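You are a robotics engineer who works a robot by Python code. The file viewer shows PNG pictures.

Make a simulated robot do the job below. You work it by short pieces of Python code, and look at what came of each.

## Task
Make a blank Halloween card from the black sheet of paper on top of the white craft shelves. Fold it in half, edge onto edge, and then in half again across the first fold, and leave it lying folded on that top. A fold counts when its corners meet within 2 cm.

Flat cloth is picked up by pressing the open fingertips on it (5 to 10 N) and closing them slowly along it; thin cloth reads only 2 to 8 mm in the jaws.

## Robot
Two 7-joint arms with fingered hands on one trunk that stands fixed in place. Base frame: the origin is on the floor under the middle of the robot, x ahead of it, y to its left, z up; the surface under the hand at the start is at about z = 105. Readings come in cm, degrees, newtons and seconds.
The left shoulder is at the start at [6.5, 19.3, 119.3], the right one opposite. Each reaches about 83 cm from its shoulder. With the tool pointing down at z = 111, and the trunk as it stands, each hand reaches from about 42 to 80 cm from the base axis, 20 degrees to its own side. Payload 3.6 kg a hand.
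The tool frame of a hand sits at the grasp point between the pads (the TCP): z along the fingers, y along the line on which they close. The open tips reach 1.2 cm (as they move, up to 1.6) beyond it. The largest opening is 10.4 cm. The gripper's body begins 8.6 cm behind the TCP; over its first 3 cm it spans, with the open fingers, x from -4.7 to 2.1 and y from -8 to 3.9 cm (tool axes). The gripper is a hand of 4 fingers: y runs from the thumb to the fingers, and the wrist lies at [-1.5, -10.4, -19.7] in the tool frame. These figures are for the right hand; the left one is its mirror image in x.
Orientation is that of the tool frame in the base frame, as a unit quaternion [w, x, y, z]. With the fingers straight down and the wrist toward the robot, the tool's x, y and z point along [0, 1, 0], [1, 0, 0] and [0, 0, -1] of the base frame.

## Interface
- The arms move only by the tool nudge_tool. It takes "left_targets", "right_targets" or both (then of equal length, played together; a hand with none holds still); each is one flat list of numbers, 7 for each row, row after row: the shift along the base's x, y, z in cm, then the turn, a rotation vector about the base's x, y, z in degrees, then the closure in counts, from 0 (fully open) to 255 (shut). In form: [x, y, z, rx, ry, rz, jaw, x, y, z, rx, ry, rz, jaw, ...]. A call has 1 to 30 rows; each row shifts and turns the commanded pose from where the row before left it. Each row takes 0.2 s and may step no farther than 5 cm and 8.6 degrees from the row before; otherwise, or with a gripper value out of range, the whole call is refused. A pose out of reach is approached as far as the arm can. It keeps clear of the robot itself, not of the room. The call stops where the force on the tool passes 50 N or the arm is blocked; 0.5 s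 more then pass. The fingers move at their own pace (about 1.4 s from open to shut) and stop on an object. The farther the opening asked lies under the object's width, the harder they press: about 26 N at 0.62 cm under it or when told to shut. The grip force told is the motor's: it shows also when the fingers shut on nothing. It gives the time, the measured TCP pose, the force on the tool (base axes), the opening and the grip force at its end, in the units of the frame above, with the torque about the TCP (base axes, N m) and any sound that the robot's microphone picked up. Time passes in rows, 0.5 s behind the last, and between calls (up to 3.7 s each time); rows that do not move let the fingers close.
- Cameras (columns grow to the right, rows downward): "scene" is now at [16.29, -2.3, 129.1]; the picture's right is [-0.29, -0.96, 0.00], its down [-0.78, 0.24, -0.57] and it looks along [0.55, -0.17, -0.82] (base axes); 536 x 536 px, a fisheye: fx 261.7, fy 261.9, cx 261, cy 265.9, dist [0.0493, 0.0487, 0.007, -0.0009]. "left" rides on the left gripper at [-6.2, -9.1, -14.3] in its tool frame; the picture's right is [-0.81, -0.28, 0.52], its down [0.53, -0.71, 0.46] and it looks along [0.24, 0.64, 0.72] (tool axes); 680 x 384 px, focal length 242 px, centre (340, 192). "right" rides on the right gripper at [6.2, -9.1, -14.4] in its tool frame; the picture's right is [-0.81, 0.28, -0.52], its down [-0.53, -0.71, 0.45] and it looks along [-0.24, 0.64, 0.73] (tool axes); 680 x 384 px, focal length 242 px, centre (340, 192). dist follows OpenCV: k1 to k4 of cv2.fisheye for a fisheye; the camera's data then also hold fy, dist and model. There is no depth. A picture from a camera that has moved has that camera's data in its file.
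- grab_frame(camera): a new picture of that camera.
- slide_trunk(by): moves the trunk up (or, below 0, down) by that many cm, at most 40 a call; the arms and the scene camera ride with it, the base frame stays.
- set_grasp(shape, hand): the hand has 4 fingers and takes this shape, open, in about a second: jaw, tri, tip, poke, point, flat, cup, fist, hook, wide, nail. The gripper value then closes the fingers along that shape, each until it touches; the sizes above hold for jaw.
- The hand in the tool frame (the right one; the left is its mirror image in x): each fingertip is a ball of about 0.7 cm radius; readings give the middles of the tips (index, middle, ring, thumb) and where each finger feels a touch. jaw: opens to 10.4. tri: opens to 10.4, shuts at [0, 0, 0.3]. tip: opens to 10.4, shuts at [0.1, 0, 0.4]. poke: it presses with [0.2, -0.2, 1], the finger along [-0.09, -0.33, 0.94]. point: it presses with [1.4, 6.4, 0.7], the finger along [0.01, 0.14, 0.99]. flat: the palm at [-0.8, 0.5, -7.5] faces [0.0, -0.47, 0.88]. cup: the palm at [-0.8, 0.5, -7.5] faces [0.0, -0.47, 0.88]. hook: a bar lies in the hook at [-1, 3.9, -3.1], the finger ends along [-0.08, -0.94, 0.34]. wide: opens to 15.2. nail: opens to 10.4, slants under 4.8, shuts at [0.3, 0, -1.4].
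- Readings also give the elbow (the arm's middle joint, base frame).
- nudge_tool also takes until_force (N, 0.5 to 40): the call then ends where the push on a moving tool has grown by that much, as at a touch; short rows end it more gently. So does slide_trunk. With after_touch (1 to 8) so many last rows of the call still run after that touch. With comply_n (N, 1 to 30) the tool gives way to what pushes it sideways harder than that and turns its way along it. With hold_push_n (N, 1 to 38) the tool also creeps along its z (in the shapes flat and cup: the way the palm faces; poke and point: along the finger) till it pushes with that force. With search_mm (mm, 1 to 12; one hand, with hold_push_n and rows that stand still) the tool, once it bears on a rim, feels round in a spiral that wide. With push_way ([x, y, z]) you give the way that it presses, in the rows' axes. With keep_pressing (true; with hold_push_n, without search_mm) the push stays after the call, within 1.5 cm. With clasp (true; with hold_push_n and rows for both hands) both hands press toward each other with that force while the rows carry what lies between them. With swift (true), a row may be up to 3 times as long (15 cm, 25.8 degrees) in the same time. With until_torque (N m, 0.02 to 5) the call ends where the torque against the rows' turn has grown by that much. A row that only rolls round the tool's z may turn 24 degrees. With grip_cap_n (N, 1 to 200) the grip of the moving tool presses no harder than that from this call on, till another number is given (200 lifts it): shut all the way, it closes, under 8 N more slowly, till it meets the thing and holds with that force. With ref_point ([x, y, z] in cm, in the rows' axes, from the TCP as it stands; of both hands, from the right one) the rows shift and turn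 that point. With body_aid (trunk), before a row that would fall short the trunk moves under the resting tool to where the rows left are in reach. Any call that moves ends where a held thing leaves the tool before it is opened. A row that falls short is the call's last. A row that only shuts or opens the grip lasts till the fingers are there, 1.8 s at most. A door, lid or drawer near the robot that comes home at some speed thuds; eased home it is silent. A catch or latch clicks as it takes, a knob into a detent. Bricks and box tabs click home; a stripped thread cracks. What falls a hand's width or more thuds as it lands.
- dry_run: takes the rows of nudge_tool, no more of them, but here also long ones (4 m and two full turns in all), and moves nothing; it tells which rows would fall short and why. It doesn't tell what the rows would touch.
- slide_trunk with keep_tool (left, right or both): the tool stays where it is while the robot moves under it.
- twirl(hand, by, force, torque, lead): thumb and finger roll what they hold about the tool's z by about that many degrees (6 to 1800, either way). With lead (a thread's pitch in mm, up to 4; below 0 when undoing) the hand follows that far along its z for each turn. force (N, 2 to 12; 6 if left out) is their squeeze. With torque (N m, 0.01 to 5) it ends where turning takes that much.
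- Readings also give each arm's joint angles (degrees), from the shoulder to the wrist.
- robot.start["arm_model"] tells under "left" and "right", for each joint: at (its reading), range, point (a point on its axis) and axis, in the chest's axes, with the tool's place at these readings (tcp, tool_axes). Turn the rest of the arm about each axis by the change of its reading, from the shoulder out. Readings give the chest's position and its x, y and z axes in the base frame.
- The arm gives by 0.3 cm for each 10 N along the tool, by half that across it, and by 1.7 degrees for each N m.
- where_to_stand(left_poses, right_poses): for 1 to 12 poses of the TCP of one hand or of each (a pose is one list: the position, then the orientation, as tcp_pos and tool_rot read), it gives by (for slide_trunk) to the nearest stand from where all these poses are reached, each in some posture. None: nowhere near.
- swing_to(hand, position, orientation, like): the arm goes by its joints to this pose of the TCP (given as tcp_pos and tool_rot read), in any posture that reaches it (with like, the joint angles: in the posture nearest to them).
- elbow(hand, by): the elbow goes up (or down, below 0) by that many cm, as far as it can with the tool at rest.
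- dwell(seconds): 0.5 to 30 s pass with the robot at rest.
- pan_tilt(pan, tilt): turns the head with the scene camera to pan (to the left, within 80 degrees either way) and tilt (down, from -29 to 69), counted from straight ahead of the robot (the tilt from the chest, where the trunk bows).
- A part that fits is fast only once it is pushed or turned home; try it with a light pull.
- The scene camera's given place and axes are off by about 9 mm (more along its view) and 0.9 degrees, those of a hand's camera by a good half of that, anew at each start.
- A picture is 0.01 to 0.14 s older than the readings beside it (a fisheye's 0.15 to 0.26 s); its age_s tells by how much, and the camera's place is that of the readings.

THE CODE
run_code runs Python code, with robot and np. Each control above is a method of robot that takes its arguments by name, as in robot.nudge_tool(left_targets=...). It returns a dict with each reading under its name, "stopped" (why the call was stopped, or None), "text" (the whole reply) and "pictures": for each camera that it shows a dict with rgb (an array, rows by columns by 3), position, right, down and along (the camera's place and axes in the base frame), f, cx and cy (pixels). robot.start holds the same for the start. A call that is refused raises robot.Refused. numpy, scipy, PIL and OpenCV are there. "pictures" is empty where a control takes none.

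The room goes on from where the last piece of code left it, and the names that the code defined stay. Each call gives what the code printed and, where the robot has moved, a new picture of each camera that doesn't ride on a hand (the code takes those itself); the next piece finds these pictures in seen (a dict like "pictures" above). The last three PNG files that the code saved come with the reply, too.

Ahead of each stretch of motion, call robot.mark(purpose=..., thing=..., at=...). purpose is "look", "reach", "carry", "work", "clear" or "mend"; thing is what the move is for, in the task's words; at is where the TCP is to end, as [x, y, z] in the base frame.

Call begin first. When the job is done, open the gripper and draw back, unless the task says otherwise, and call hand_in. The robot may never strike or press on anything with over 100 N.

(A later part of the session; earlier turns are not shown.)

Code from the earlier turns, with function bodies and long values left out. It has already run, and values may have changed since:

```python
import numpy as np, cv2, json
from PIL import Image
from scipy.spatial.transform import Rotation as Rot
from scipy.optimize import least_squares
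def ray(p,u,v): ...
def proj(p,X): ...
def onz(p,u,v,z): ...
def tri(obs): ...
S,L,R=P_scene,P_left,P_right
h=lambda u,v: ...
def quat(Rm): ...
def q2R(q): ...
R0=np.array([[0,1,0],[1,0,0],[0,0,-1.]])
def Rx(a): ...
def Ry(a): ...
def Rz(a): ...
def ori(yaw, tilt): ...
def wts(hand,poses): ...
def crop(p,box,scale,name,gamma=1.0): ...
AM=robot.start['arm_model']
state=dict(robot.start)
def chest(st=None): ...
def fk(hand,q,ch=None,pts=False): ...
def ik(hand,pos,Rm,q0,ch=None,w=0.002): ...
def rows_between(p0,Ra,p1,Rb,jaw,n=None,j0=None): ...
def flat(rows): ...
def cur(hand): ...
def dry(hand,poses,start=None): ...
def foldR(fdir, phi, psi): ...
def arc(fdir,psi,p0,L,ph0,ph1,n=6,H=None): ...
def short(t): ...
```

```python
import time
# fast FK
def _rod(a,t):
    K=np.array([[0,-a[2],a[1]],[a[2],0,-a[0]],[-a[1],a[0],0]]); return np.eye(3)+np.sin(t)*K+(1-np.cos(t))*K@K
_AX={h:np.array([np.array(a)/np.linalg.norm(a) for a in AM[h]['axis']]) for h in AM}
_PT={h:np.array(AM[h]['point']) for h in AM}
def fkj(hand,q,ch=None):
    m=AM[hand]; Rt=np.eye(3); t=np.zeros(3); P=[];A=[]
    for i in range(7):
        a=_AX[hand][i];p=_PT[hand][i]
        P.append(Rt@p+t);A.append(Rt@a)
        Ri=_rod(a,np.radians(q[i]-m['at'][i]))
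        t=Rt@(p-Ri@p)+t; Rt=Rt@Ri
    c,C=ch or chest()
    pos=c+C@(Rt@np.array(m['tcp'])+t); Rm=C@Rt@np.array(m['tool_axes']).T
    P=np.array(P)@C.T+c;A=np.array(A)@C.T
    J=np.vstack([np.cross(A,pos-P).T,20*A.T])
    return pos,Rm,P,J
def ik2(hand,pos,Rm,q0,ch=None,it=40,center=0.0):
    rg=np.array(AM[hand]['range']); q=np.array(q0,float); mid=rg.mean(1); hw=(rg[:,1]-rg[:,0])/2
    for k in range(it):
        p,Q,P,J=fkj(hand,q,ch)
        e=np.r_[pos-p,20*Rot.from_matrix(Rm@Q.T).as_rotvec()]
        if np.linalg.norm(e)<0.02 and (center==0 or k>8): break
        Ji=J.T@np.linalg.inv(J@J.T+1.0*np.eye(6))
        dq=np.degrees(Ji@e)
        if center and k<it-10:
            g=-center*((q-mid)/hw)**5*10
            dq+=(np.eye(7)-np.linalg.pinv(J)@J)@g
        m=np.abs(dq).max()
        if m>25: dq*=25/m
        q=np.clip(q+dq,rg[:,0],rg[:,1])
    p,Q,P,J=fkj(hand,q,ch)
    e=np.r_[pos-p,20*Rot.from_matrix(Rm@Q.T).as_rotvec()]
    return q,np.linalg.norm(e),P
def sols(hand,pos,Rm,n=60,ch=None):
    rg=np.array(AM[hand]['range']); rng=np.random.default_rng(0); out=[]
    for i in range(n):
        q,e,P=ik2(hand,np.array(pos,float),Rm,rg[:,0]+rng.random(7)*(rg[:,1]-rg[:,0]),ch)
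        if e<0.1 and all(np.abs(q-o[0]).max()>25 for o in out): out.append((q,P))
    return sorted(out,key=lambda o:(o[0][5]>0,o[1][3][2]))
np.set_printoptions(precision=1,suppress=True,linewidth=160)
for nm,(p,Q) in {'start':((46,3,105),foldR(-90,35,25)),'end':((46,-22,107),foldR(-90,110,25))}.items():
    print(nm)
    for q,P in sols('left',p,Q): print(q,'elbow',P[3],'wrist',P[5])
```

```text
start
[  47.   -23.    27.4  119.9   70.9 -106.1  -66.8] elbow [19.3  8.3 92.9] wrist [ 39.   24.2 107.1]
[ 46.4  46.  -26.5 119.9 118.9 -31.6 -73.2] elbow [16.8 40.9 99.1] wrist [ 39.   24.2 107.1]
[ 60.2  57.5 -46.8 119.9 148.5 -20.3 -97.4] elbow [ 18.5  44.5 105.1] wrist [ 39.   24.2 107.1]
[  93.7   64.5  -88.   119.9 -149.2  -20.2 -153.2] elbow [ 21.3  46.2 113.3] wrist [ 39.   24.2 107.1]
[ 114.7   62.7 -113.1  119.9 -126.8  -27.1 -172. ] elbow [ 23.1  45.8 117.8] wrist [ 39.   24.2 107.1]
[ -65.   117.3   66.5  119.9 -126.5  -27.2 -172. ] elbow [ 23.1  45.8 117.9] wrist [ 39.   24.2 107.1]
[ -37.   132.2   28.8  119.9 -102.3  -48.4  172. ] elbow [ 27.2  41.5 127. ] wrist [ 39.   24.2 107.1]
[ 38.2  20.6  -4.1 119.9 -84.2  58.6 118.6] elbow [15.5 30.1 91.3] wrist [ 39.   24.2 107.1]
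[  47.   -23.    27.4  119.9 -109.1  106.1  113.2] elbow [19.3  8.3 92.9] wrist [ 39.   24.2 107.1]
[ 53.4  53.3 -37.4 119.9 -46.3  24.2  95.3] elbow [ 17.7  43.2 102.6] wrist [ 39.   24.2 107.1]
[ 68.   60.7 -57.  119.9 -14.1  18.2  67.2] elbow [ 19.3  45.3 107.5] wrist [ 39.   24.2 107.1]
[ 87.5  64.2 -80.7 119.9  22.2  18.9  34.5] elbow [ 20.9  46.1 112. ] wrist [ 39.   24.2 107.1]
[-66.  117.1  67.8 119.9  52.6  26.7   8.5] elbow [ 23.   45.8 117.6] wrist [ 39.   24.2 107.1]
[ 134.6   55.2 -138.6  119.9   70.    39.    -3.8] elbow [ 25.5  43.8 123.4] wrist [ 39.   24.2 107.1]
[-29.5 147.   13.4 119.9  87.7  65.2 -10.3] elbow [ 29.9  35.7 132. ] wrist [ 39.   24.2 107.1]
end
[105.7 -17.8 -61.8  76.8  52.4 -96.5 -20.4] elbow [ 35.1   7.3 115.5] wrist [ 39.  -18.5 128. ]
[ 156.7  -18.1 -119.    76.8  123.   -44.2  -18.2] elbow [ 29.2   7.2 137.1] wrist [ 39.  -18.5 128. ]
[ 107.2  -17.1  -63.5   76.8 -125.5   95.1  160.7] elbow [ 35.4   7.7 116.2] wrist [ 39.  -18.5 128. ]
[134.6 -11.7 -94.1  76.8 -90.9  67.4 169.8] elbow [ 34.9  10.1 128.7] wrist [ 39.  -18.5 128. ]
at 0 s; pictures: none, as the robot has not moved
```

```python
print(foldR(0,90,-30))
for y0 in [-12,-16,-20]:
  for psi in [-20,-35,-50]:
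    for ph0 in [35,50]:
        A=arc(0,psi,(37.3,y0,105),19.5,ph0,130)
        pre=[((48,y0-7,112),foldR(0,90,0)@Ry(0)@np.eye(3) if 0 else ori(-psi,0)),((42,y0,106),ori(-psi,10))]
        print('R',y0,psi,ph0,wts('right',A),'|',short(dry('right',pre+A)))
```

```text
[[ 0.   1.   0. ]
 [ 0.9  0.  -0.5]
 [-0.5  0.  -0.9]]
R -12 -20 35 by: None | right hand would fall short: row 2, 3, 4, 5, 6, 7, 8 (row 2: joint 4 at its end (1 is at the shoulder); short by 0.9 cm and 1.0 degrees; another posture of the arm reache
R -12 -20 50 by: None | right hand would fall short: row 2, 3, 4, 5, 6, 7, 8 (row 2: joint 4 at its end (1 is at the shoulder); short by 0.9 cm and 1.0 degrees; another posture of the arm reache
R -12 -35 35 by: None | right hand would fall short: row 3, 4, 5, 6, 7, 8 (row 3: joint 4 at its end (1 is at the shoulder); short by 4.7 cm and 72.0 degrees; another posture of the arm reaches 
R -12 -35 50 by: None | right hand would fall short: row 3, 4, 5, 6, 7, 8 (row 3: joint 4 at its end (1 is at the shoulder); short by 4.6 cm and 62.0 degrees; another posture of the arm reaches 
R -12 -50 35 by: None | right hand would fall short: row 3, 4, 5, 6, 7, 8 (row 3: joint 4 at its end (1 is at the shoulder); short by 4.4 cm and 87.0 degrees; another posture of the arm reaches 
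R -12 -50 50 by: None | right hand would fall short: row 3, 4, 5, 6, 7, 8 (row 3: joint 2 at its end (1 is at the shoulder); short by 4.5 cm and 83.0 degrees; another posture of the arm reaches 
R -16 -20 35 by: None | right hand would fall short: row 2, 3, 4, 5, 7, 8 (row 2: joint 4 at its end (1 is at the shoulder); short by 0.7 cm and 1.0 degrees; another posture of the arm reaches t
R -16 -20 50 by: None | right hand would fall short: row 2, 3, 4, 5, 7, 8 (row 2: joint 4 at its end (1 is at the shoulder); short by 0.7 cm and 1.0 degrees; another posture of the arm reaches t
R -16 -35 35 by: None | right hand would fall short: row 3, 4, 5, 6, 7, 8 (row 3: joint 4 at its end (1 is at the shoulder); short by 4.6 cm and 71.0 degrees; another posture of the arm reaches 
R -16 -35 50 by: None | right hand would fall short: row 3, 4, 5, 6, 7, 8 (row 3: joint 4 at its end (1 is at the shoulder); short by 4.5 cm and 61.0 degrees; another posture of the arm reaches 
R -16 -50 35 by: None | right hand would fall short: row 3, 4, 5, 6, 7, 8 (row 3: joint 2, 4 at its end (1 is at the shoulder); short by 4.3 cm and 85.0 degrees; another posture of the arm reach
R -16 -50 50 by: None | right hand would fall short: row 3, 4, 5, 6, 7, 8 (row 3: joint 2 at its end (1 is at the shoulder); short by 4.3 cm and 79.0 degrees; another posture of the arm reaches 
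R -20 -20 35 by: None | right hand would fall short: row 3, 4, 5, 8 (row 3: joint 4 at its end (1 is at the shoulder); short by 4.9 cm and 57.0 degrees; another posture of the arm reaches the la
R -20 -20 50 by: None | right hand would fall short: row 3, 4, 5, 8 (row 3: joint 4 at its end (1 is at the shoulder); short by 4.8 cm and 44.0 degrees; another posture of the arm reaches the la
R -20 -35 35 by: None | right hand would fall short: row 3, 4, 5, 6, 7, 8 (row 3: joint 4 at its end (1 is at the shoulder); short by 4.5 cm and 69.0 degrees; another posture of the arm reaches 
R -20 -35 50 by: None | right hand would fall short: row 3, 4, 5, 7, 8 (row 3: joint 4 at its end (1 is at the shoulder); short by 4.4 cm and 58.0 degrees; another posture of the arm reaches the
R -20 -50 35 by: None | right hand would fall short: row 3, 4, 5, 6, 7, 8 (row 3: joint 4 at its end (1 is at the shoulder); short by 4.2 cm and 82.0 degrees; another posture of the arm reaches 
R -20 -50 50 by: None | right hand would fall short: row 3, 4, 5, 6, 7, 8 (row 3: joint 4 at its end (1 is at the shoulder); short by 4.1 cm and 72.0 degrees; another posture of the arm reaches
at 0 s; pictures: scene
```

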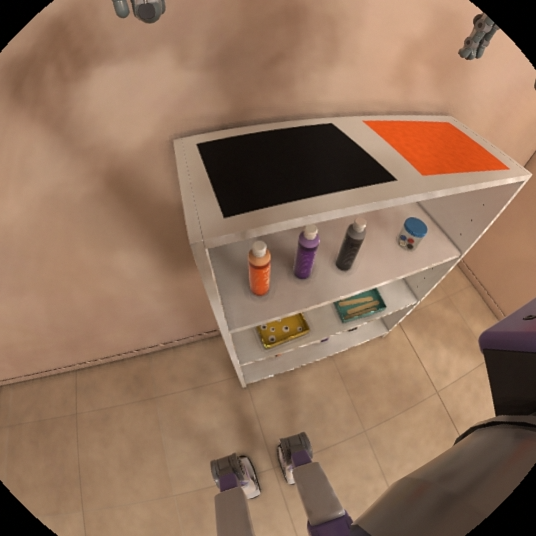

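```python
for y0 in [-12,-16,-20]:
  for psi in [20,35,50]:
    for ph0 in [30,45]:
        A=arc(0,psi,(37.3,y0,105),19.5,ph0,130)
        pre=[((48,y0-7,112),ori(psi,0)),((42,y0,106),ori(psi,10))]
        print('R',y0,psi,ph0,wts('right',A),'|',short(dry('right',pre+A))[:130])
for nm,(p,Q) in {'start':((37.3,-13,105),foldR(0,35,45)),'end':((57,-13,107),foldR(0,130,45))}.items():
    print(nm)
    for q,P in sols('right',p,Q): print(q,'elbow',P[3],'wrist',P[5])
```

```text
R -12 20 30 by: None | right hand would fall short: row 2, 3, 4, 5, 8 (row 2: joint 4 at its end (1 is at the shoulder); short by 0.9 cm and 1.0 degrees;
R -12 20 45 by: None | right hand would fall short: row 2, 3, 4, 5, 8 (row 2: joint 4 at its end (1 is at the shoulder); short by 0.9 cm and 1.0 degrees;
R -12 35 30 by: None | right hand would fall short: row 3, 4, 5 (row 3: joint 4 at its end (1 is at the shoulder); short by 4.6 cm and 53.0 degrees; anot
R -12 35 45 by: None | right hand would fall short: row 3, 4, 5 (row 3: joint 4 at its end (1 is at the shoulder); short by 4.5 cm and 45.0 degrees; anot
R -12 50 30 by: 10.0 | right hand would fall short: row 3, 4, 5 (row 3: joint 4 at its end (1 is at the shoulder); short by 3.1 cm and 40.0 degrees; anot
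R -12 50 45 by: 10.0 | right hand would fall short: row 3, 4, 5 (row 3: joint 4 at its end (1 is at the shoulder); short by 2.9 cm and 35.0 degrees; anot
R -16 20 30 by: None | right hand would fall short: row 2, 3, 4, 5 (row 2: joint 4 at its end (1 is at the shoulder); short by 0.7 cm and 1.0 degrees; an
R -16 20 45 by: None | right hand would fall short: row 2, 3, 4, 5 (row 2: joint 4 at its end (1 is at the shoulder); short by 0.7 cm and 1.0 degrees; an
R -16 35 30 by: None | right hand would fall short: row 3, 4, 5 (row 3: joint 4 at its end (1 is at the shoulder); short by 4.3 cm and 50.0 degrees; anot
R -16 35 45 by: None | right hand would fall short: row 3, 4, 5 (row 3: joint 4 at its end (1 is at the shoulder); short by 4.2 cm and 42.0 degrees; anot
R -16 50 30 by: 10.0 | right hand would fall short: row 4, 5 (row 4: joint 4 at its end (1 is at the shoulder); short by 2.7 cm and 10.0 degrees; another
R -16 50 45 by: 10.0 | right hand would fall short: row 4, 5 (row 4: joint 4 at its end (1 is at the shoulder); short by 5.3 cm and 17.0 degrees; another
R -20 20 30 by: None | right hand would fall short: row 3, 4, 5 (row 3: joint 4 at its end (1 is at the shoulder); short by 4.8 cm and 52.0 degrees; anot
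R -20 20 45 by: None | right hand would fall short: row 3, 4, 5 (row 3: joint 4 at its end (1 is at the shoulder); short by 4.8 cm and 39.0 degrees; anot
R -20 35 30 by: None | right hand would fall short: row 3, 4, 5 (row 3: joint 4 at its end (1 is at the shoulder); short by 3.7 cm and 43.0 degrees; anot
R -20 35 45 by: None | right hand would fall short: row 3, 4 (row 3: joint 4 at its end (1 is at the shoulder); short by 3.4 cm and 34.0 degrees; another
R -20 50 30 by: 0.0 | every row is in reach
R -20 50 45 by: 0.0 | every row is in reach
start
end
[  86.    18.8  -10.1   72.8   61.8 -114.8   54.7] elbow [ 33.6 -28.8 107. ] wrist [ 57.3 -28.  123.6]
[ 99.3  38.8 -50.8  72.8  95.7 -90.4  59.7] elbow [ 31.6 -37.  113.7] wrist [ 57.3 -28.  123.6]
[-66.  135.9 101.8  72.8 113.  -77.7  56.4] elbow [ 30.8 -38.9 119.1] wrist [ 57.3 -28.  123.6]
[135.4 -22.  115.8  72.8 -84.4 -99.2 -16. ] elbow [ 35.1 -10.  128.1] wrist [ 57.3 -28.  123.6]
[ 141.1   39.5 -126.9   72.8  147.8  -60.6   41. ] elbow [ 30.3 -37.3 128.6] wrist [ 57.3 -28.  123.6]
[-34.4 143.6  43.6  72.8 156.9 -58.3  35.8] elbow [ 30.4 -36.1 130.5] wrist [ 57.3 -28.  123.6]
[  87.1   23.1  -16.8   72.8 -111.4  110.6 -123.1] elbow [ 33.2 -30.7 107.7] wrist [ 57.3 -28.  123.6]
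[  95.9   36.3  -43.3   72.8  -89.5   94.5 -120.1] elbow [ 31.9 -36.1 112.2] wrist [ 57.3 -28.  123.6]
[139.7 -19.6 124.   72.8  89.2  94.3 163.8] elbow [ 34.8 -11.  130. ] wrist [ 57.3 -28.  123.6]
[ -31.6  146.4   36.8   72.8  -15.8   57.  -148.5] elbow [ 30.4 -35.  131.8] wrist [ 57.3 -28.  123.6]
[ 149.4   32.4 -145.8   72.8  -12.7   56.6 -150.4] elbow [ 30.5 -34.6 132.3] wrist [ 57.3 -28.  123.6]
at 0 s; pictures: scene
```

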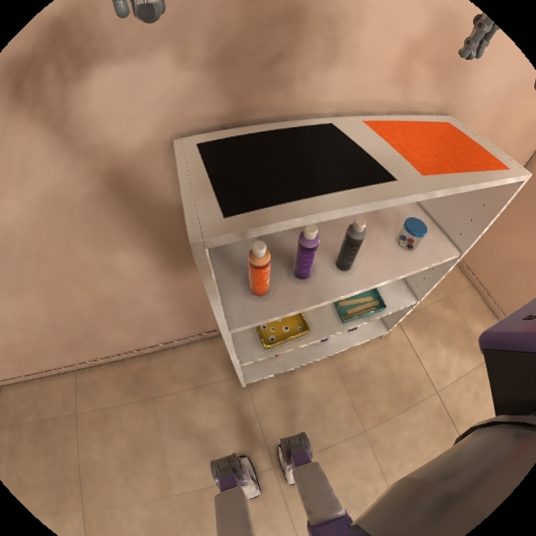

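```python
np.set_printoptions(precision=2,suppress=True,linewidth=160)
def projN(p,X):
    d=np.asarray(X,float)-p['position']
    x,y,z=d@p['right'],d@p['down'],d@p['along']
    if p.get('model')=='fisheye':
        r=np.hypot(x,y)+1e-9; th=np.arctan2(r,z); k=p['dist']
        td=th*(1+k[0]*th**2+k[1]*th**4+k[2]*th**6+k[3]*th**8)
        return np.stack([p['cx']+p['f']*td*x/r,p['cy']+p['fy']*td*y/r],-1)
    zz=np.where(z>0.1,z,np.nan)
    return np.stack([p['cx']+p['f']*x/zz,p['cy']+p['f']*y/zz],-1)
def corr(p,c):
    # c: offset (3, camera axes) and rotation vector (3, deg, camera axes)
    B=np.stack([p['right'],p['down'],p['along']],1); q=dict(p)
    q['position']=p['position']+B@c[:3]
    B2=B@Rot.from_rotvec(np.radians(c[3:6])).as_matrix()
    q['right'],q['down'],q['along']=B2.T
    return q
def gray(p): return p['rgb'].astype(np.float32).mean(2)
from scipy.ndimage import map_coordinates, gaussian_filter
def edge_pts(p,A,B,n=14,w=5,t0=.1,t1=.9,img=None):
    g=gray(p) if img is None else img; out=[]
    for t in np.linspace(t0,t1,n):
        X=np.array(A)*(1-t)+np.array(B)*t
        u=projN(p,X); u2=projN(p,X+(np.array(B)-A)*0.01); d=(u2-u)/np.linalg.norm(u2-u); nr=np.array([-d[1],d[0]])
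        s=np.linspace(-w,w,8*w+1); q=u[None]+s[:,None]*nr
        if not np.isfinite(q).all() or q.min()<1 or q[:,0].max()>g.shape[1]-2 or q[:,1].max()>g.shape[0]-2: continue
        v=np.mean([map_coordinates(g,[q[:,1]+k*d[1],q[:,0]+k*d[0]],order=1) for k in (-1,0,1)],0)
        dv=np.abs(np.gradient(v)); i=dv.argmax(); lo,hi=max(i-6,0),min(i+7,len(s))
        out.append(u+nr*(s[lo:hi]*dv[lo:hi]**2).sum()/(dv[lo:hi]**2).sum())
    return np.array(out)
def rect(cx,cy,a,w,l,z):
    M=Rz(a); return [np.array([cx,cy,z])+M@np.array([sx*w/2,sy*l/2,0]) for sx,sy in [(1,1),(1,-1),(-1,-1),(-1,1)]]
cams={'scene':S,'left':L,'right':R}
ob={'scene':[h(393,288),h(664,246),h(795,360),h(447,436)],'left':[h(760,362),h(1043,172),h(1347,327),h(887,568)],'right':[h(270,90),h(582,293),h(460,487),(-12,115)]}
E={}
for c,p in cams.items():
    C=[onz(p,*u,104) for u in ob[c]]
    if c=='right': C[3]=np.array([42.1,-4.6,104])
    E[c]=[edge_pts(p,C[i],C[(i+1)%4],w=6) for i in range(4)]
extra={'oFL':{'scene':h(724,241),'left':h(1141,106),'right':h(654,339)},'oNL':{'scene':h(847,351),'right':h(544,526)},'oNR':{'scene':h(1020,338),'right':h(841,706)},'tFL':{'scene':h(346,281),'left':h(712,357),'right':h(258,41)},'tNL':{'scene':h(381,487),'left':h(845,638)}}
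def res(v):
    C=rect(*v[:6]); r=[]; ps={}
    for k,c in enumerate(cams):
        cc=v[6+6*k:12+6*k]; p=ps[c]=corr(cams[c],cc); s=1 if c=='scene' else .55
        r+=list(cc[:3]/(.52*s))+list(cc[3:]/(.52*s))
        for i in range(4):
            a,b=C[i],C[(i+1)%4]; n=np.cross(a-p['position'],b-p['position']); n/=np.linalg.norm(n)
            for u in E[c][i]: r.append(ray(p,*u)[1]@n*p['f']/1.0)
    for j,(k,o) in enumerate(extra.items()):
        X=np.r_[v[24+2*j:26+2*j],v[5]]
        for c,u in o.items(): r+=list((projN(ps[c],X)-u)/1.0)
    return np.array(r)
v0=np.r_[54,-19.5,1.5,22.86,30.48,104,np.zeros(18),66.5,-43,43,-42,42,-72,69.5,.8,39,.4]
s=least_squares(res,v0,loss='soft_l1'); v=s.x
print(v[:6],np.array(rect(*v[:6])),v[6:24].reshape(3,6),v[24:].reshape(-1,2),np.sqrt(np.mean(s.fun**2)))
print(np.sqrt(np.diag(np.linalg.inv(s.jac.T@s.jac)))[:6])
CC={c:v[6+6*k:12+6*k] for k,c in enumerate(cams)}; ZT=v[5]
def topview(p,z=None,box=(30,74,-48,10),k=18,gamma=.6):
    z=ZT if z is None else z
    xs=np.arange(box[1],box[0],-1/k); ys=np.arange(box[3],box[2],-1/k)
    X,Y=np.meshgrid(xs,ys,indexing='ij'); U=np.nan_to_num(projN(p,np.stack([X,Y,np.full_like(X,z)],-1)),nan=-9).astype(np.float32)
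    a=((p['rgb']/255.)**gamma*255).astype(np.uint8)
    im=cv2.remap(a,U[...,0],U[...,1],cv2.INTER_CUBIC)
    for x in range(int(np.ceil(box[0]/5)*5),int(box[1]),5):
        for y in range(int(np.ceil(box[2]/5)*5),int(box[3])+1,5):
            cv2.drawMarker(im,(int((box[3]-y)*k),int((box[1]-x)*k)),(0,255,255),cv2.MARKER_CROSS,7,1)
        cv2.putText(im,str(x),(2,int((box[1]-x)*k)+4),0,.45,(0,255,0),1)
    for y in range(int(np.ceil(box[2]/5)*5),int(box[3]),5): cv2.putText(im,str(y),(int((box[3]-y)*k)-10,12),0,.45,(0,255,0),1)
    return im
for c in cams: Image.fromarray(topview(corr(cams[c],CC[c]))).save(f't_{c}.png')
```

```text
[ 53.95 -19.62   1.83  22.85  30.53 104.18] [[ 64.89  -3.99 104.18]
 [ 65.86 -34.51 104.18]
 [ 43.02 -35.24 104.18]
 [ 42.05  -4.72 104.18]] [[-0.32  0.35 -0.12  0.28  0.36  0.97]
 [ 0.12 -0.1  -0.19  0.06  0.13 -0.16]
 [-0.07 -0.1   0.14  0.11 -0.04 -0.06]] [[ 66.09 -43.25]
 [ 43.25 -42.  ]
 [ 41.59 -72.57]
 [ 69.03   0.37]
 [ 39.03   0.27]] 0.23311937312211584
[0.48 0.25 0.27 0.37 0.46 0.64]
at 0 s; pictures: t_scene.png, t_left.png, t_right.png
```

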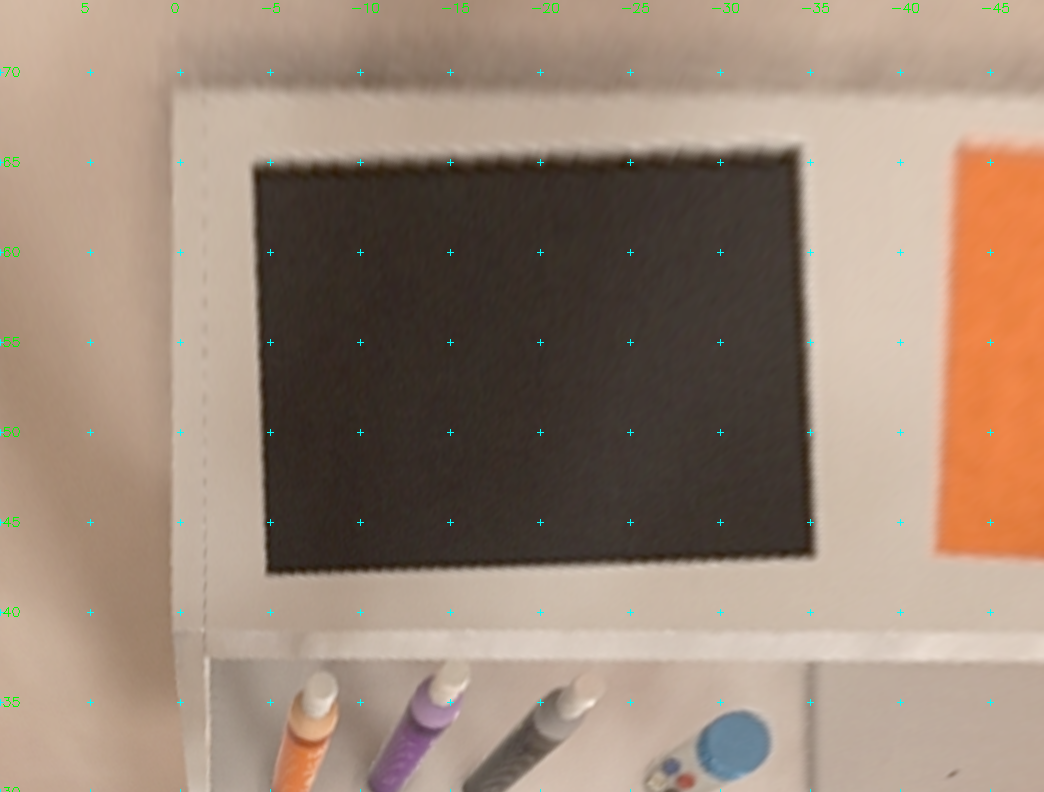

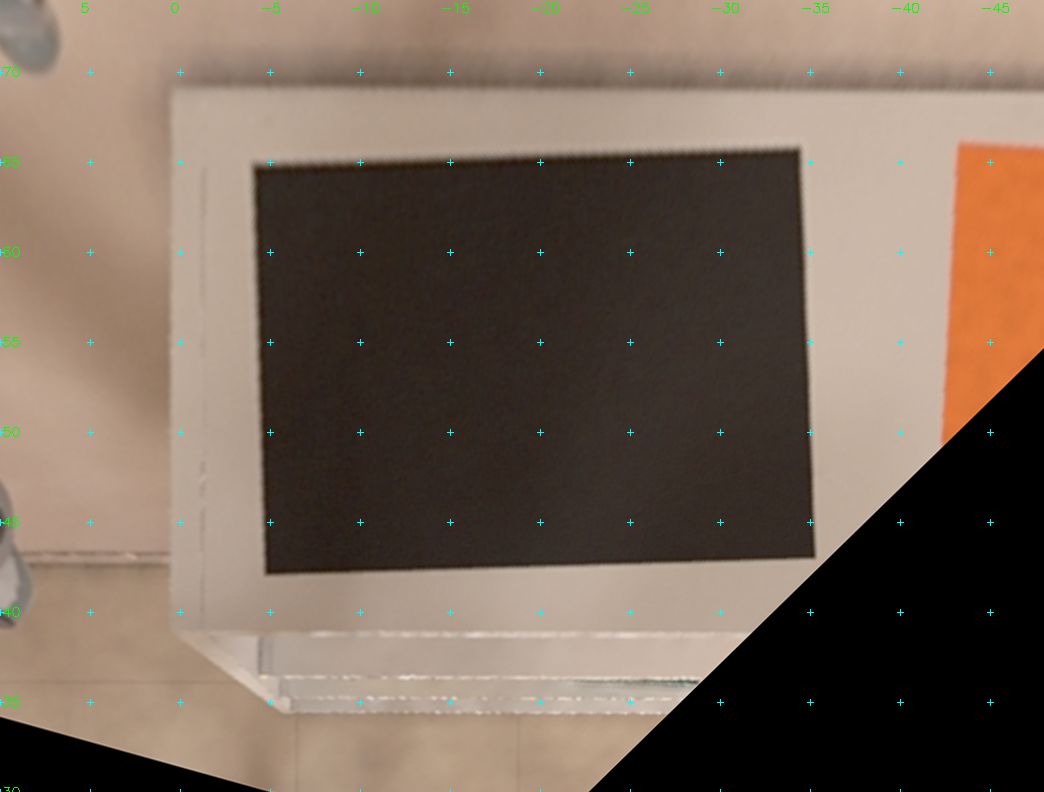

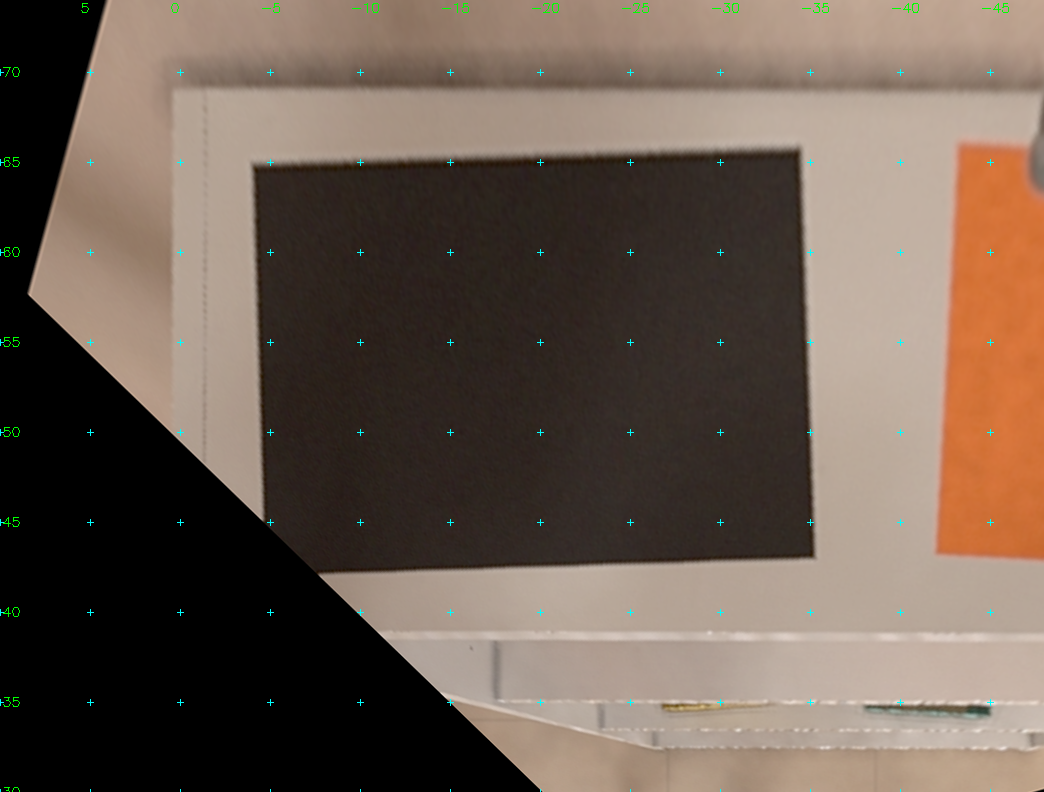

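```python
from scipy.spatial.transform import Slerp, RotationSpline
from scipy.interpolate import CubicSpline, PchipInterpolator
def upd(r):
    for k,x in r.items():
        if k not in('pictures',): state[k]=x
    return r
JAW={'left':0,'right':0}
def path_poses(hand,wps,n=None,step=3.5,astep=7.0,ease=True,start=None):
    p0,Q0=start or cur(hand)
    P=[p0]+[np.array(w[0],float) for w in wps]; Q=[Q0]+[w[1] for w in wps]; Jw=[JAW[hand]]+[w[2] for w in wps]
    seg=[max(np.linalg.norm(P[i+1]-P[i])/step,Rot.from_matrix(Q[i+1]@Q[i].T).magnitude()*57.3/astep,0.3) for i in range(len(wps))]
    T=np.r_[0,np.cumsum(seg)]
    fp=PchipInterpolator(T,np.array(P)); fr=Slerp(T,Rot.from_matrix(np.array(Q)))
    if n is None: n=int(np.ceil(T[-1]*(1.2 if ease else 1)))+(1 if ease else 0)
    u=np.arange(1,n+1)/n
    if ease: u=0.6*u+0.4*(3*u*u-2*u**3)
    t=np.clip(u*T[-1],0,T[-1])
    return (p0,Q0),[(fp(x),fr(x).as_matrix(),float(np.interp(x,T,Jw))) for x in t]
def to_rows(start,poses):
    p,Q=start; rows=[]
    for pp,RR,j in poses:
        rows.append(list(pp-p)+list(Rot.from_matrix(RR@Q.T).as_rotvec(degrees=True))+[round(j)]); p,Q=pp,RR
    return rows
def plan(hand,wps,**k): return to_rows(*path_poses(hand,wps,**k))
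def show(r,hands=('left','right')):
    print('t',r['time'],'stopped',r['stopped'])
    for hd in hands:
        print(' ',hd,r[hd+'_tcp_pos'],r[hd+'_tool_rot'],'F',r[hd+'_contact_force'],'gap',r[hd+'_finger_gap'],r[hd+'_grip_force'],'q',r[hd+'_joint angles'])
    for l in r['text'].split('\n'):
        if not any(l.startswith(s) for s in ('time','left_t','right_t','left_c','right_c','left_f','right_f','left_g','right_g','left_s','right_s','left_j','right_j','left_e','right_e','chest','head','trunk')): print('   >',l)
def go(left=None,right=None,quiet=False,**k):
    a={}
    if left: a['left_targets']=flat(left); JAW['left']=left[-1][6]
    if right: a['right_targets']=flat(right); JAW['right']=right[-1][6]
    r=upd(robot.nudge_tool(**a,**k))
    if not quiet: show(r,[hd for hd,x in(('left',left),('right',right)) if x])
    return r
def chk(left=None,right=None):
    a={}
    if left: a['left_targets']=flat(left)
    if right: a['right_targets']=flat(right)
    return robot.dry_run(**a)['text']
def tips(hand):
    p,Q=cur(hand); return np.array(state[hand+'_fingertips'])@Q.T+p
def pic(c): return corr(robot.grab_frame(camera=c)['pictures'][c],CC[c])
Rs=ori(50,0)
print(dry('right',[((50.2,-20,107.5),Rs),((50.2,-20,105.2),Rs),((42.7,-20,105.2),Rs),((38,-20,109),foldR(0,60,50)),((33,-20,106.5),foldR(0,30,50)),((34,-20,105),foldR(0,22,50))]+arc(0,50,(37,-20,105),19.5,22,145)))
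rows=plan('right',[((47.5,-24,114),ori(42,0),100),((50.2,-20,107.3),Rs,120)])
print(len(rows),chk(right=rows))
```

```text
right hand would fall short: row 5, 6, 7, 8 (row 5: joint 4 at its end (1 is at the shoulder); short by 5.0 cm and 26.0 degrees; another posture of the arm reaches the last pose; with body_aid the robot looks for a place from which the rows are in reach)
right fingertips at the last pose, as now bent (base frame): [[60.0, -19.3, 101.9], [58.9, -20.3, 101.1], [58.1, -21.7, 100.5], [53.0, -19.8, 111.3]]
12 every row is in reach
right fingertips at the last pose, as now bent (base frame): [[53.4, -15.1, 107.0], [54.8, -16.1, 106.9], [56.1, -17.2, 107.3], [46.3, -24.5, 107.1]]
at 0 s; pictures: scene
```

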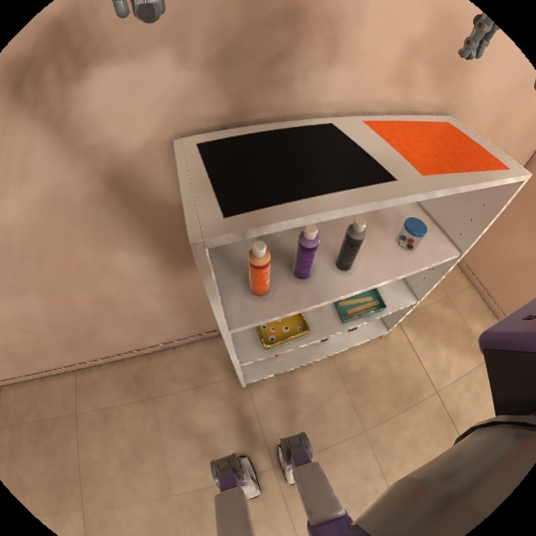

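```python
for psi in [50,58,65]:
  for yy in [-20,-22]:
    Rs=ori(psi,0)
    W=[((50.2,yy,105.2),Rs),((42.7,yy,105.2),Rs),((38.5,yy-1,109),foldR(0,60,psi)),((34.5,yy-2,107),foldR(0,30,psi)),((34.5,yy-2,105),foldR(0,22,psi))]+arc(0,psi,(37,yy,105),19.5,22,145)
    print(psi,yy,wts('right',W),short(dry('right',W)))
    q=np.array(state['right_joint angles']); o=[]
    for p,Q in W:
        q,e,P=ik2('right',np.array(p,float),Q,q,center=.3); o.append((int(q[3]),round(e,1)))
    print('    ',o)
```

```text
50 -20 by: 0.0 every row is in reach
     [(108, np.float64(0.0)), (125, np.float64(0.0)), (141, np.float64(0.0)), (136, np.float64(0.0)), (130, np.float64(0.0)), (130, np.float64(0.0)), (141, np.float64(0.0)), (133, np.float64(0.0)), (111, np.float64(0.0)), (83, np.float64(0.0)), (53, np.float64(0.0))]
50 -22 by: 0.0 every row is in reach
     [(107, np.float64(0.0)), (124, np.float64(0.0)), (138, np.float64(0.0)), (133, np.float64(0.0)), (127, np.float64(0.0)), (128, np.float64(0.0)), (138, np.float64(0.0)), (130, np.float64(0.0)), (109, np.float64(0.0)), (81, np.float64(0.0)), (50, np.float64(0.0))]
58 -20 by: 0.0 every row is in reach
     [(104, np.float64(0.0)), (122, np.float64(0.0)), (136, np.float64(0.0)), (131, np.float64(0.0)), (125, np.float64(0.0)), (124, np.float64(0.0)), (136, np.float64(0.0)), (130, np.float64(0.0)), (111, np.float64(0.0)), (86, np.float64(0.0)), (60, np.float64(0.0))]
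58 -22 by: 0.0 every row is in reach
     [(103, np.float64(0.0)), (120, np.float64(0.0)), (133, np.float64(0.0)), (127, np.float64(0.0)), (122, np.float64(0.0)), (122, np.float64(0.0)), (133, np.float64(0.0)), (127, np.float64(0.0)), (108, np.float64(0.0)), (83, np.float64(0.0)), (57, np.float64(0.0))]
65 -20 by: 0.0 every row is in reach
     [(101, np.float64(0.0)), (119, np.float64(0.0)), (132, np.float64(0.0)), (126, np.float64(0.0)), (120, np.float64(0.0)), (119, np.float64(0.0)), (131, np.float64(0.0)), (127, np.float64(0.0)), (111, np.float64(0.0)), (88, np.float64(0.0)), (66, np.float64(0.0))]
65 -22 by: 0.0 every row is in reach
     [(100, np.float64(0.0)), (117, np.float64(0.0)), (129, np.float64(0.0)), (122, np.float64(0.0)), (117, np.float64(0.0)), (117, np.float64(0.0)), (128, np.float64(0.0)), (124, np.float64(0.0)), (108, np.float64(0.0)), (86, np.float64(0.0)), (63, np.float64(0.0))]
at 0 s; pictures: scene
```

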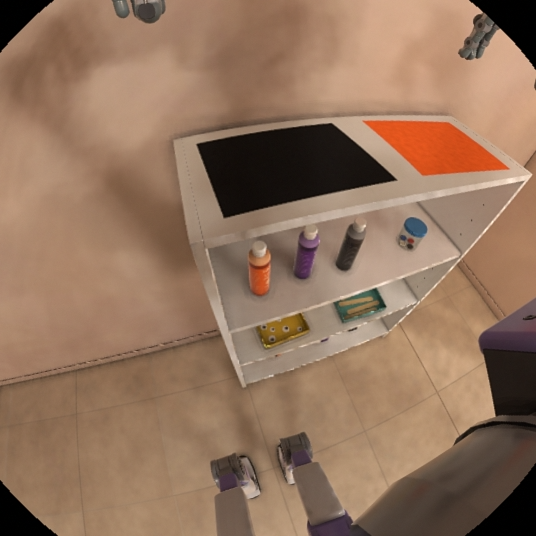

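```python
Rs=ori(55,0)
robot.mark(purpose='reach',thing='black sheet of paper',at=[50.0,-20.5,105.3])
rows=plan('right',[((47.5,-24.5,114),ori(46,0),100),((50.0,-20.5,107.0),Rs,120)])
r=go(right=rows)
print(tips('right'))
r=go(right=[[0,0,-0.3,0,0,0,120]]*10,until_force=2.5)
print(tips('right'),state['right_fingertips'])
pr=pic('right'); crop(pr,(0,0,680,384),2,'r.png',.7)
```

```text
t 2.9 stopped None
  right [50.16, -20.37, 106.99] [-0.001, 0.301, 0.954, 0.0] F [0.2, 0.1, 0.6] gap 5.49 0.1 q [-10.4, 128.1, 31.5, 105.6, 137.6, -39.2, -33.8]
   > right joints allow a turn about the tool's z of: [30.0, -100.0]
[[ 51.64 -17.24 106.6 ]
 [ 53.   -18.17 106.56]
 [ 54.4  -19.06 106.94]
 [ 48.12 -23.16 106.66]]
t 4.3 stopped stopped in row 5 (right hand): the force on the tool changed by as much as was asked; the commanded pose now lies on the row's line, as far along as the tool got
  right [49.94, -20.41, 106.15] [0.0, 0.301, 0.954, -0.001] F [1.6, -0.2, 0.5] gap 5.51 0.0 q [-11.0, 127.8, 31.1, 106.3, 136.6, -38.0, -33.7]
   > right joints allow a turn about the tool's z of: [30.0, -100.0]
   > stopped in row 5 (right hand): the force on the tool changed by as much as was asked; the commanded pose now lies on the row's line, as far along as the tool got
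[[ 51.42 -17.29 105.75]
 [ 52.78 -18.22 105.71]
 [ 54.18 -19.1  106.1 ]
 [ 47.85 -23.29 105.88]] [[0.58, 3.41, 0.39], [-1.07, 3.43, 0.43], [-2.72, 3.5, 0.04], [0.06, -3.56, 0.28]]
at 4 s; pictures: scene, r.png
```

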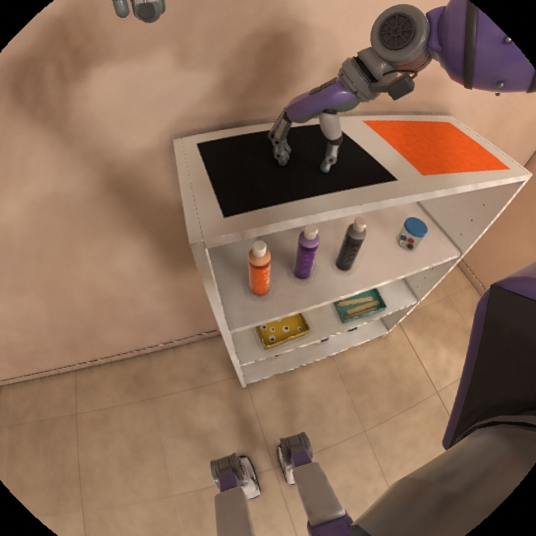

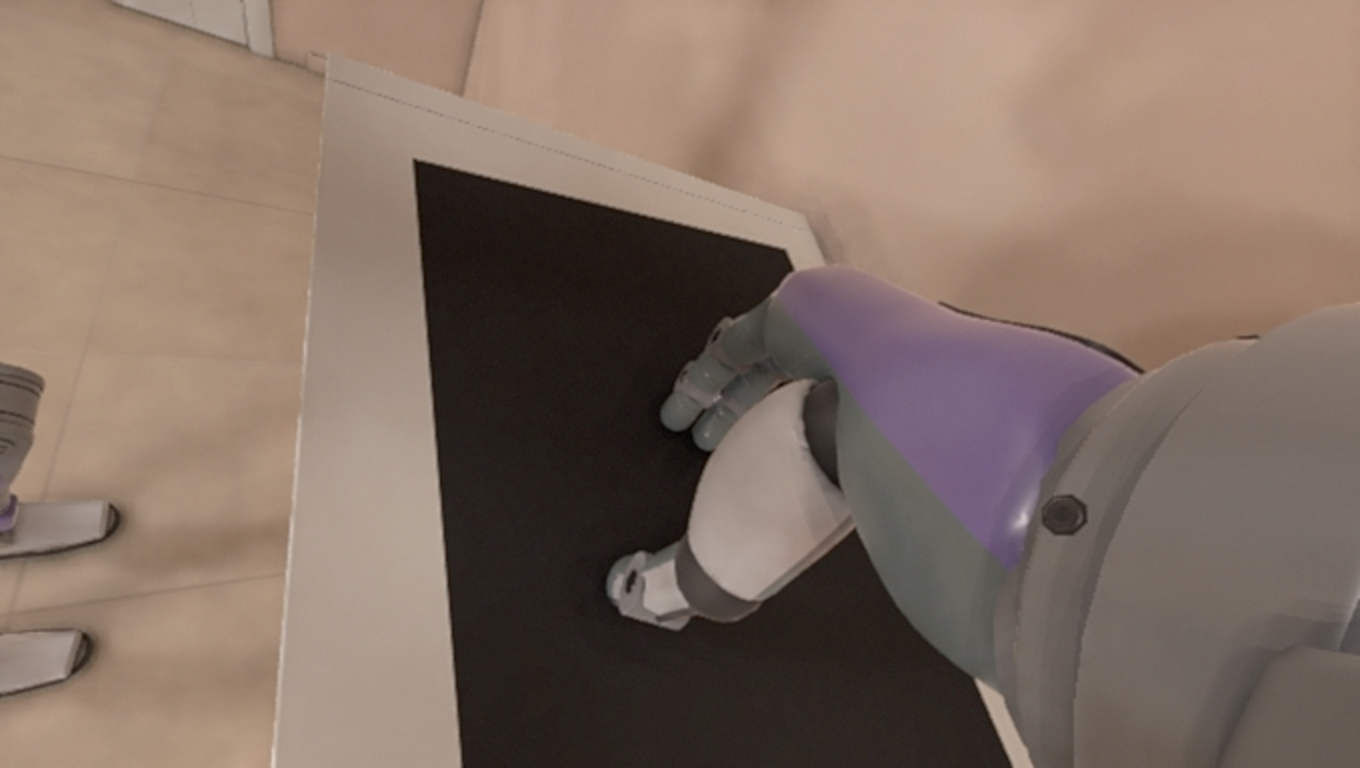

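```python
print(r['text']); print([k for k in r])
R2=robot.grab_frame(camera='right')['pictures']['right']
c2=corr(R2,CC['right'])
for z in (104.18,105.0): print(z,onz(c2,*h(414,159),z),onz(c2,*h(786,249),z),onz(c2,*h(326,53),z),onz(c2,*h(806,213),z),onz(c2,*h(272,760),z),onz(c2,*h(462,760),z))
L2=pic('left'); crop(L2,(340,40,680,340),4,'l.png',.7)
S2=pic('scene'); crop(S2,(180,60,440,240),5,'s.png',.7)
tp=tips('right')
for t_ in tp: print(projN(L2,t_),projN(S2,t_),projN(c2,t_))
```

```text
time: 4.3
left_tcp_pos: [41.97, -1.63, 129.27]
left_tool_rot: [0.0, 0.707, 0.708, 0.0]
left_contact_force: [0.1, 1.6, -0.3]
left_ft_torque: [0.0, -0.03, 0.01]
left_finger_gap: 10.38
left_grip_force: 0.1
left_shape: jaw
left_fingertips: [[-0.57, 5.79, 0.32], [1.09, 5.92, 0.48], [2.79, 6.02, 0.05], [0.02, -5.86, 0.15]]
left_joint angles: [156.2, 19.5, -77.8, 98.6, -85.0, 102.6, -99.9]
left_elbow: [29.28, 26.8, 139.08]
right_tcp_pos: [49.94, -20.41, 106.15]
right_tool_rot: [0.0, 0.301, 0.954, -0.001]
right_contact_force: [1.6, -0.2, 0.5]
right_ft_torque: [0.0, -0.01, 0.02]
right_finger_gap: 5.51
right_grip_force: 0.0
right_shape: jaw
right_fingertips: [[0.58, 3.41, 0.39], [-1.07, 3.43, 0.43], [-2.72, 3.5, 0.04], [0.06, -3.56, 0.28]]
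right_joint angles: [-11.0, 127.8, 31.1, 106.3, 136.6, -38.0, -33.7]
right_elbow: [20.55, -42.87, 133.84]
right joints allow a turn about the tool's z of: [30.0, -100.0]
trunk travel left (down, up): [-42.5, 11.2]
chest position: [4.63, 0.04, 120.16]
chest axes: [[0.8984, 0.0, -0.4391], [0.0, 1.0, 0.0], [0.4391, 0.0, 0.8984]]
head pan, tilt: [-16.8, 54.9]
stopped in row 5 (right hand): the force on the tool changed by as much as was asked; the commanded pose now lies on the row's line, as far along as the tool got
['stopped', 'text', 'time', 'left_tcp_pos', 'left_tool_rot', 'left_contact_force', 'left_ft_torque', 'left_finger_gap', 'left_grip_force', 'left_shape', 'left_fingertips', 'left_joint angles', 'left_elbow', 'right_tcp_pos', 'right_tool_rot', 'right_contact_force', 'right_ft_torque', 'right_finger_gap', 'right_grip_force', 'right_shape', 'right_fingertips', 'right_joint angles', 'right_elbow', "right joints allow a turn about the tool's z of", 'trunk travel left (down, up)', 'chest position', 'chest axes', 'head pan, tilt', 'stopped in row 5 (right hand)', 'pictures']
104.18 [ 41.93  -4.99 104.18] [ 64.77  -4.42 104.18] [ 38.75   0.06 104.18] [ 69.22   0.26 104.18] [ 38.64 -25.17 104.18] [ 42.48 -26.52 104.18]
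105.0 [ 41.81  -5.95 105.  ] [ 63.52  -5.41 105.  ] [ 38.8   -1.15 105.  ] [ 67.74  -0.96 105.  ] [ 38.69 -25.12 105.  ] [ 42.34 -26.4  105.  ]
[481.27 188.09] [284.95 157.62] [343.75 203.53]
[481.29 178.97] [287.07 153.07] [359.34 213.73]
[480.71 168.79] [288.95 146.59] [377.5  221.18]
[539.19 182.64] [327.1  163.32] [322.69 287.82]
at 4 s; pictures: l.png, s.png
```

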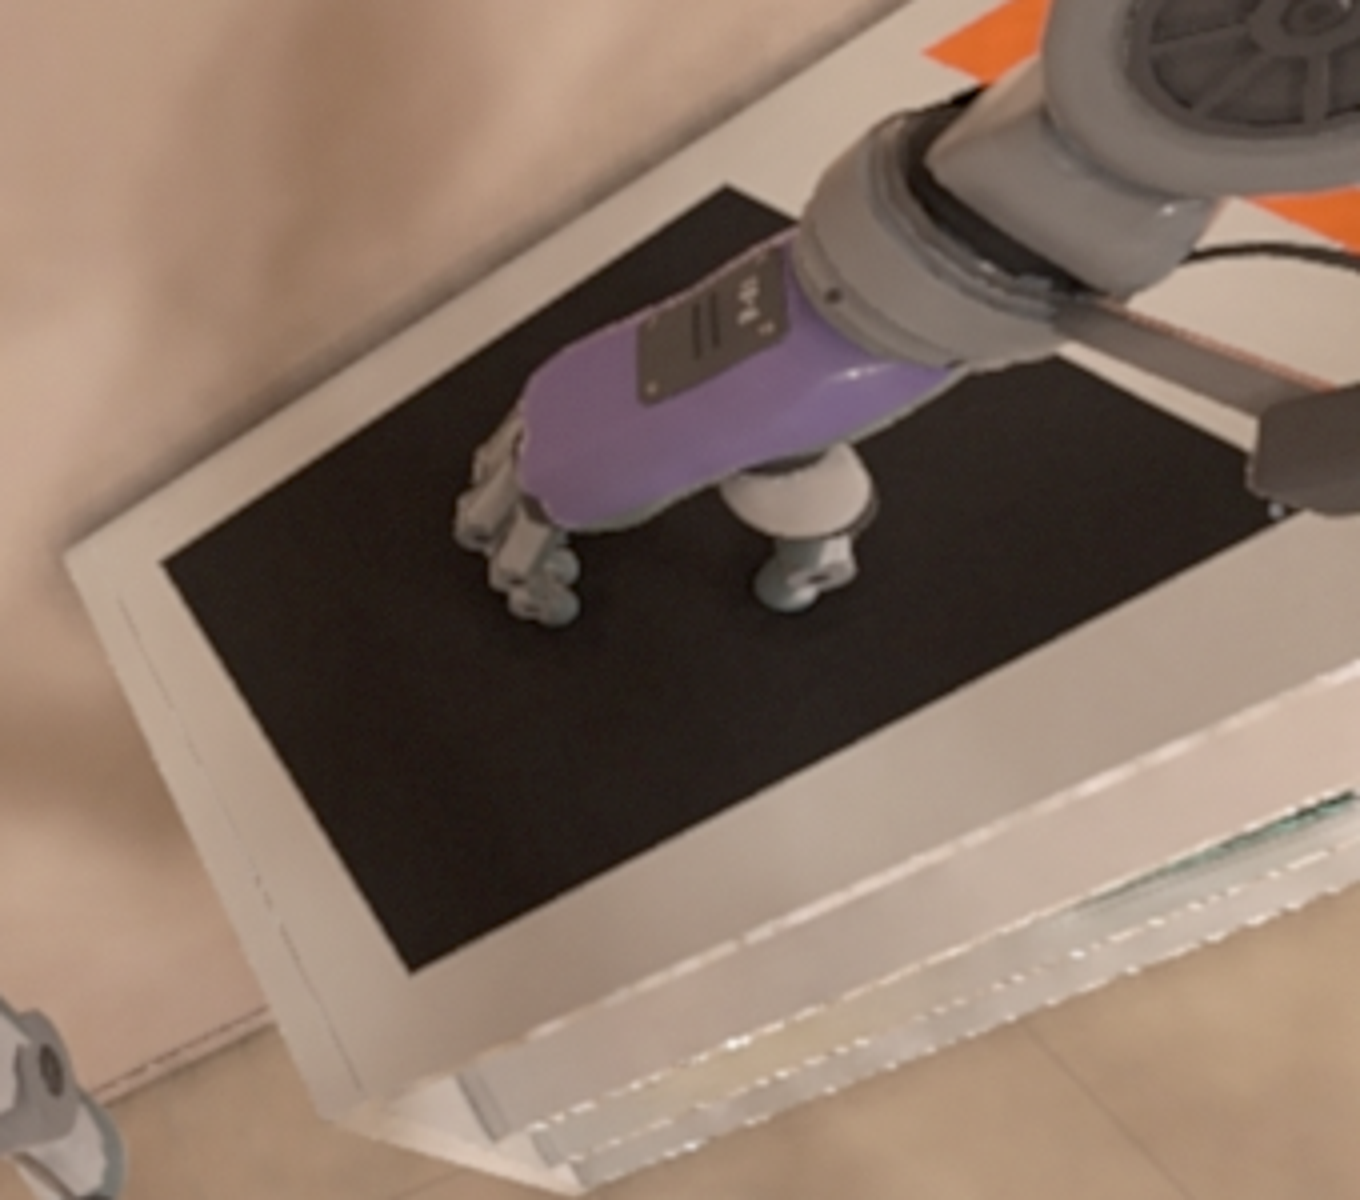

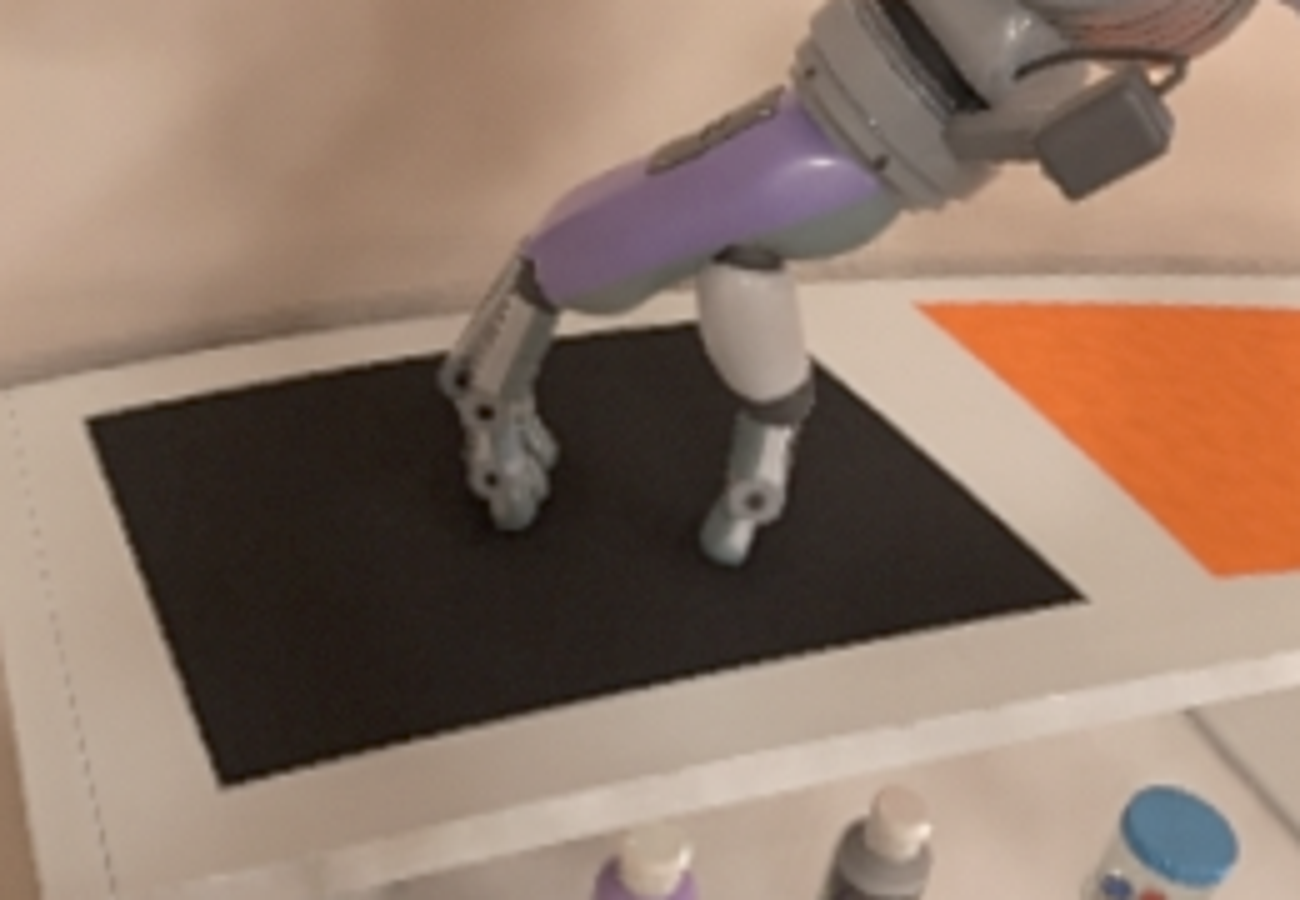

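```python
robot.mark(purpose='reach',thing='black sheet of paper',at=[50.0,-20.4,105.4])
r=go(right=[[0,0,0,0,0,0,120]]*5,hold_push_n=4)
print(r['text']); print(tips('right'))
```

```text
t 5.8 stopped None
  right [49.98, -20.35, 106.23] [0.002, 0.301, 0.954, 0.002] F [0.5, -0.3, 5.1] gap 5.51 0.0 q [-11.1, 127.6, 31.1, 106.4, 136.5, -37.8, -33.8]
   > left_mean force: [0.0, 0.13, -0.17]
   > right_mean force: [-0.37, 0.28, 3.75]
   > right joints allow a turn about the tool's z of: [30.0, -100.0]
time: 5.8
left_tcp_pos: [41.95, -1.62, 129.28]
left_tool_rot: [0.0, 0.707, 0.708, 0.0]
left_contact_force: [-0.7, 0.5, -0.2]
left_mean force: [0.0, 0.13, -0.17]
left_ft_torque: [-0.03, -0.02, 0.0]
left_finger_gap: 10.38
left_grip_force: 0.1
left_shape: jaw
left_fingertips: [[-0.57, 5.79, 0.32], [1.09, 5.92, 0.48], [2.79, 6.02, 0.05], [0.02, -5.86, 0.15]]
left_joint angles: [156.2, 19.5, -77.8, 98.6, -85.0, 102.6, -99.9]
left_elbow: [29.28, 26.8, 139.08]
right_tcp_pos: [49.98, -20.35, 106.23]
right_tool_rot: [0.002, 0.301, 0.954, 0.002]
right_contact_force: [0.5, -0.3, 5.1]
right_mean force: [-0.37, 0.28, 3.75]
right_ft_torque: [-0.04, 0.01, 0.01]
right_finger_gap: 5.51
right_grip_force: 0.0
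right_shape: jaw
right_fingertips: [[0.58, 3.41, 0.39], [-1.07, 3.46, 0.37], [-2.72, 3.5, 0.04], [0.06, -3.56, 0.28]]
right_joint angles: [-11.1, 127.6, 31.1, 106.4, 136.5, -37.8, -33.8]
right_elbow: [20.61, -43.11, 134.04]
right joints allow a turn about the tool's z of: [30.0, -100.0]
trunk travel left (down, up): [-42.5, 11.2]
chest position: [4.61, 0.06, 120.17]
chest axes: [[0.8985, -0.0001, -0.4389], [0.0, 1.0, -0.0001], [0.4389, 0.0001, 0.8985]]
head pan, tilt: [-16.8, 54.9]
[[ 51.46 -17.22 105.86]
 [ 52.84 -18.13 105.88]
 [ 54.22 -19.04 106.21]
 [ 47.89 -23.23 105.93]]
at 6 s; pictures: scene
```

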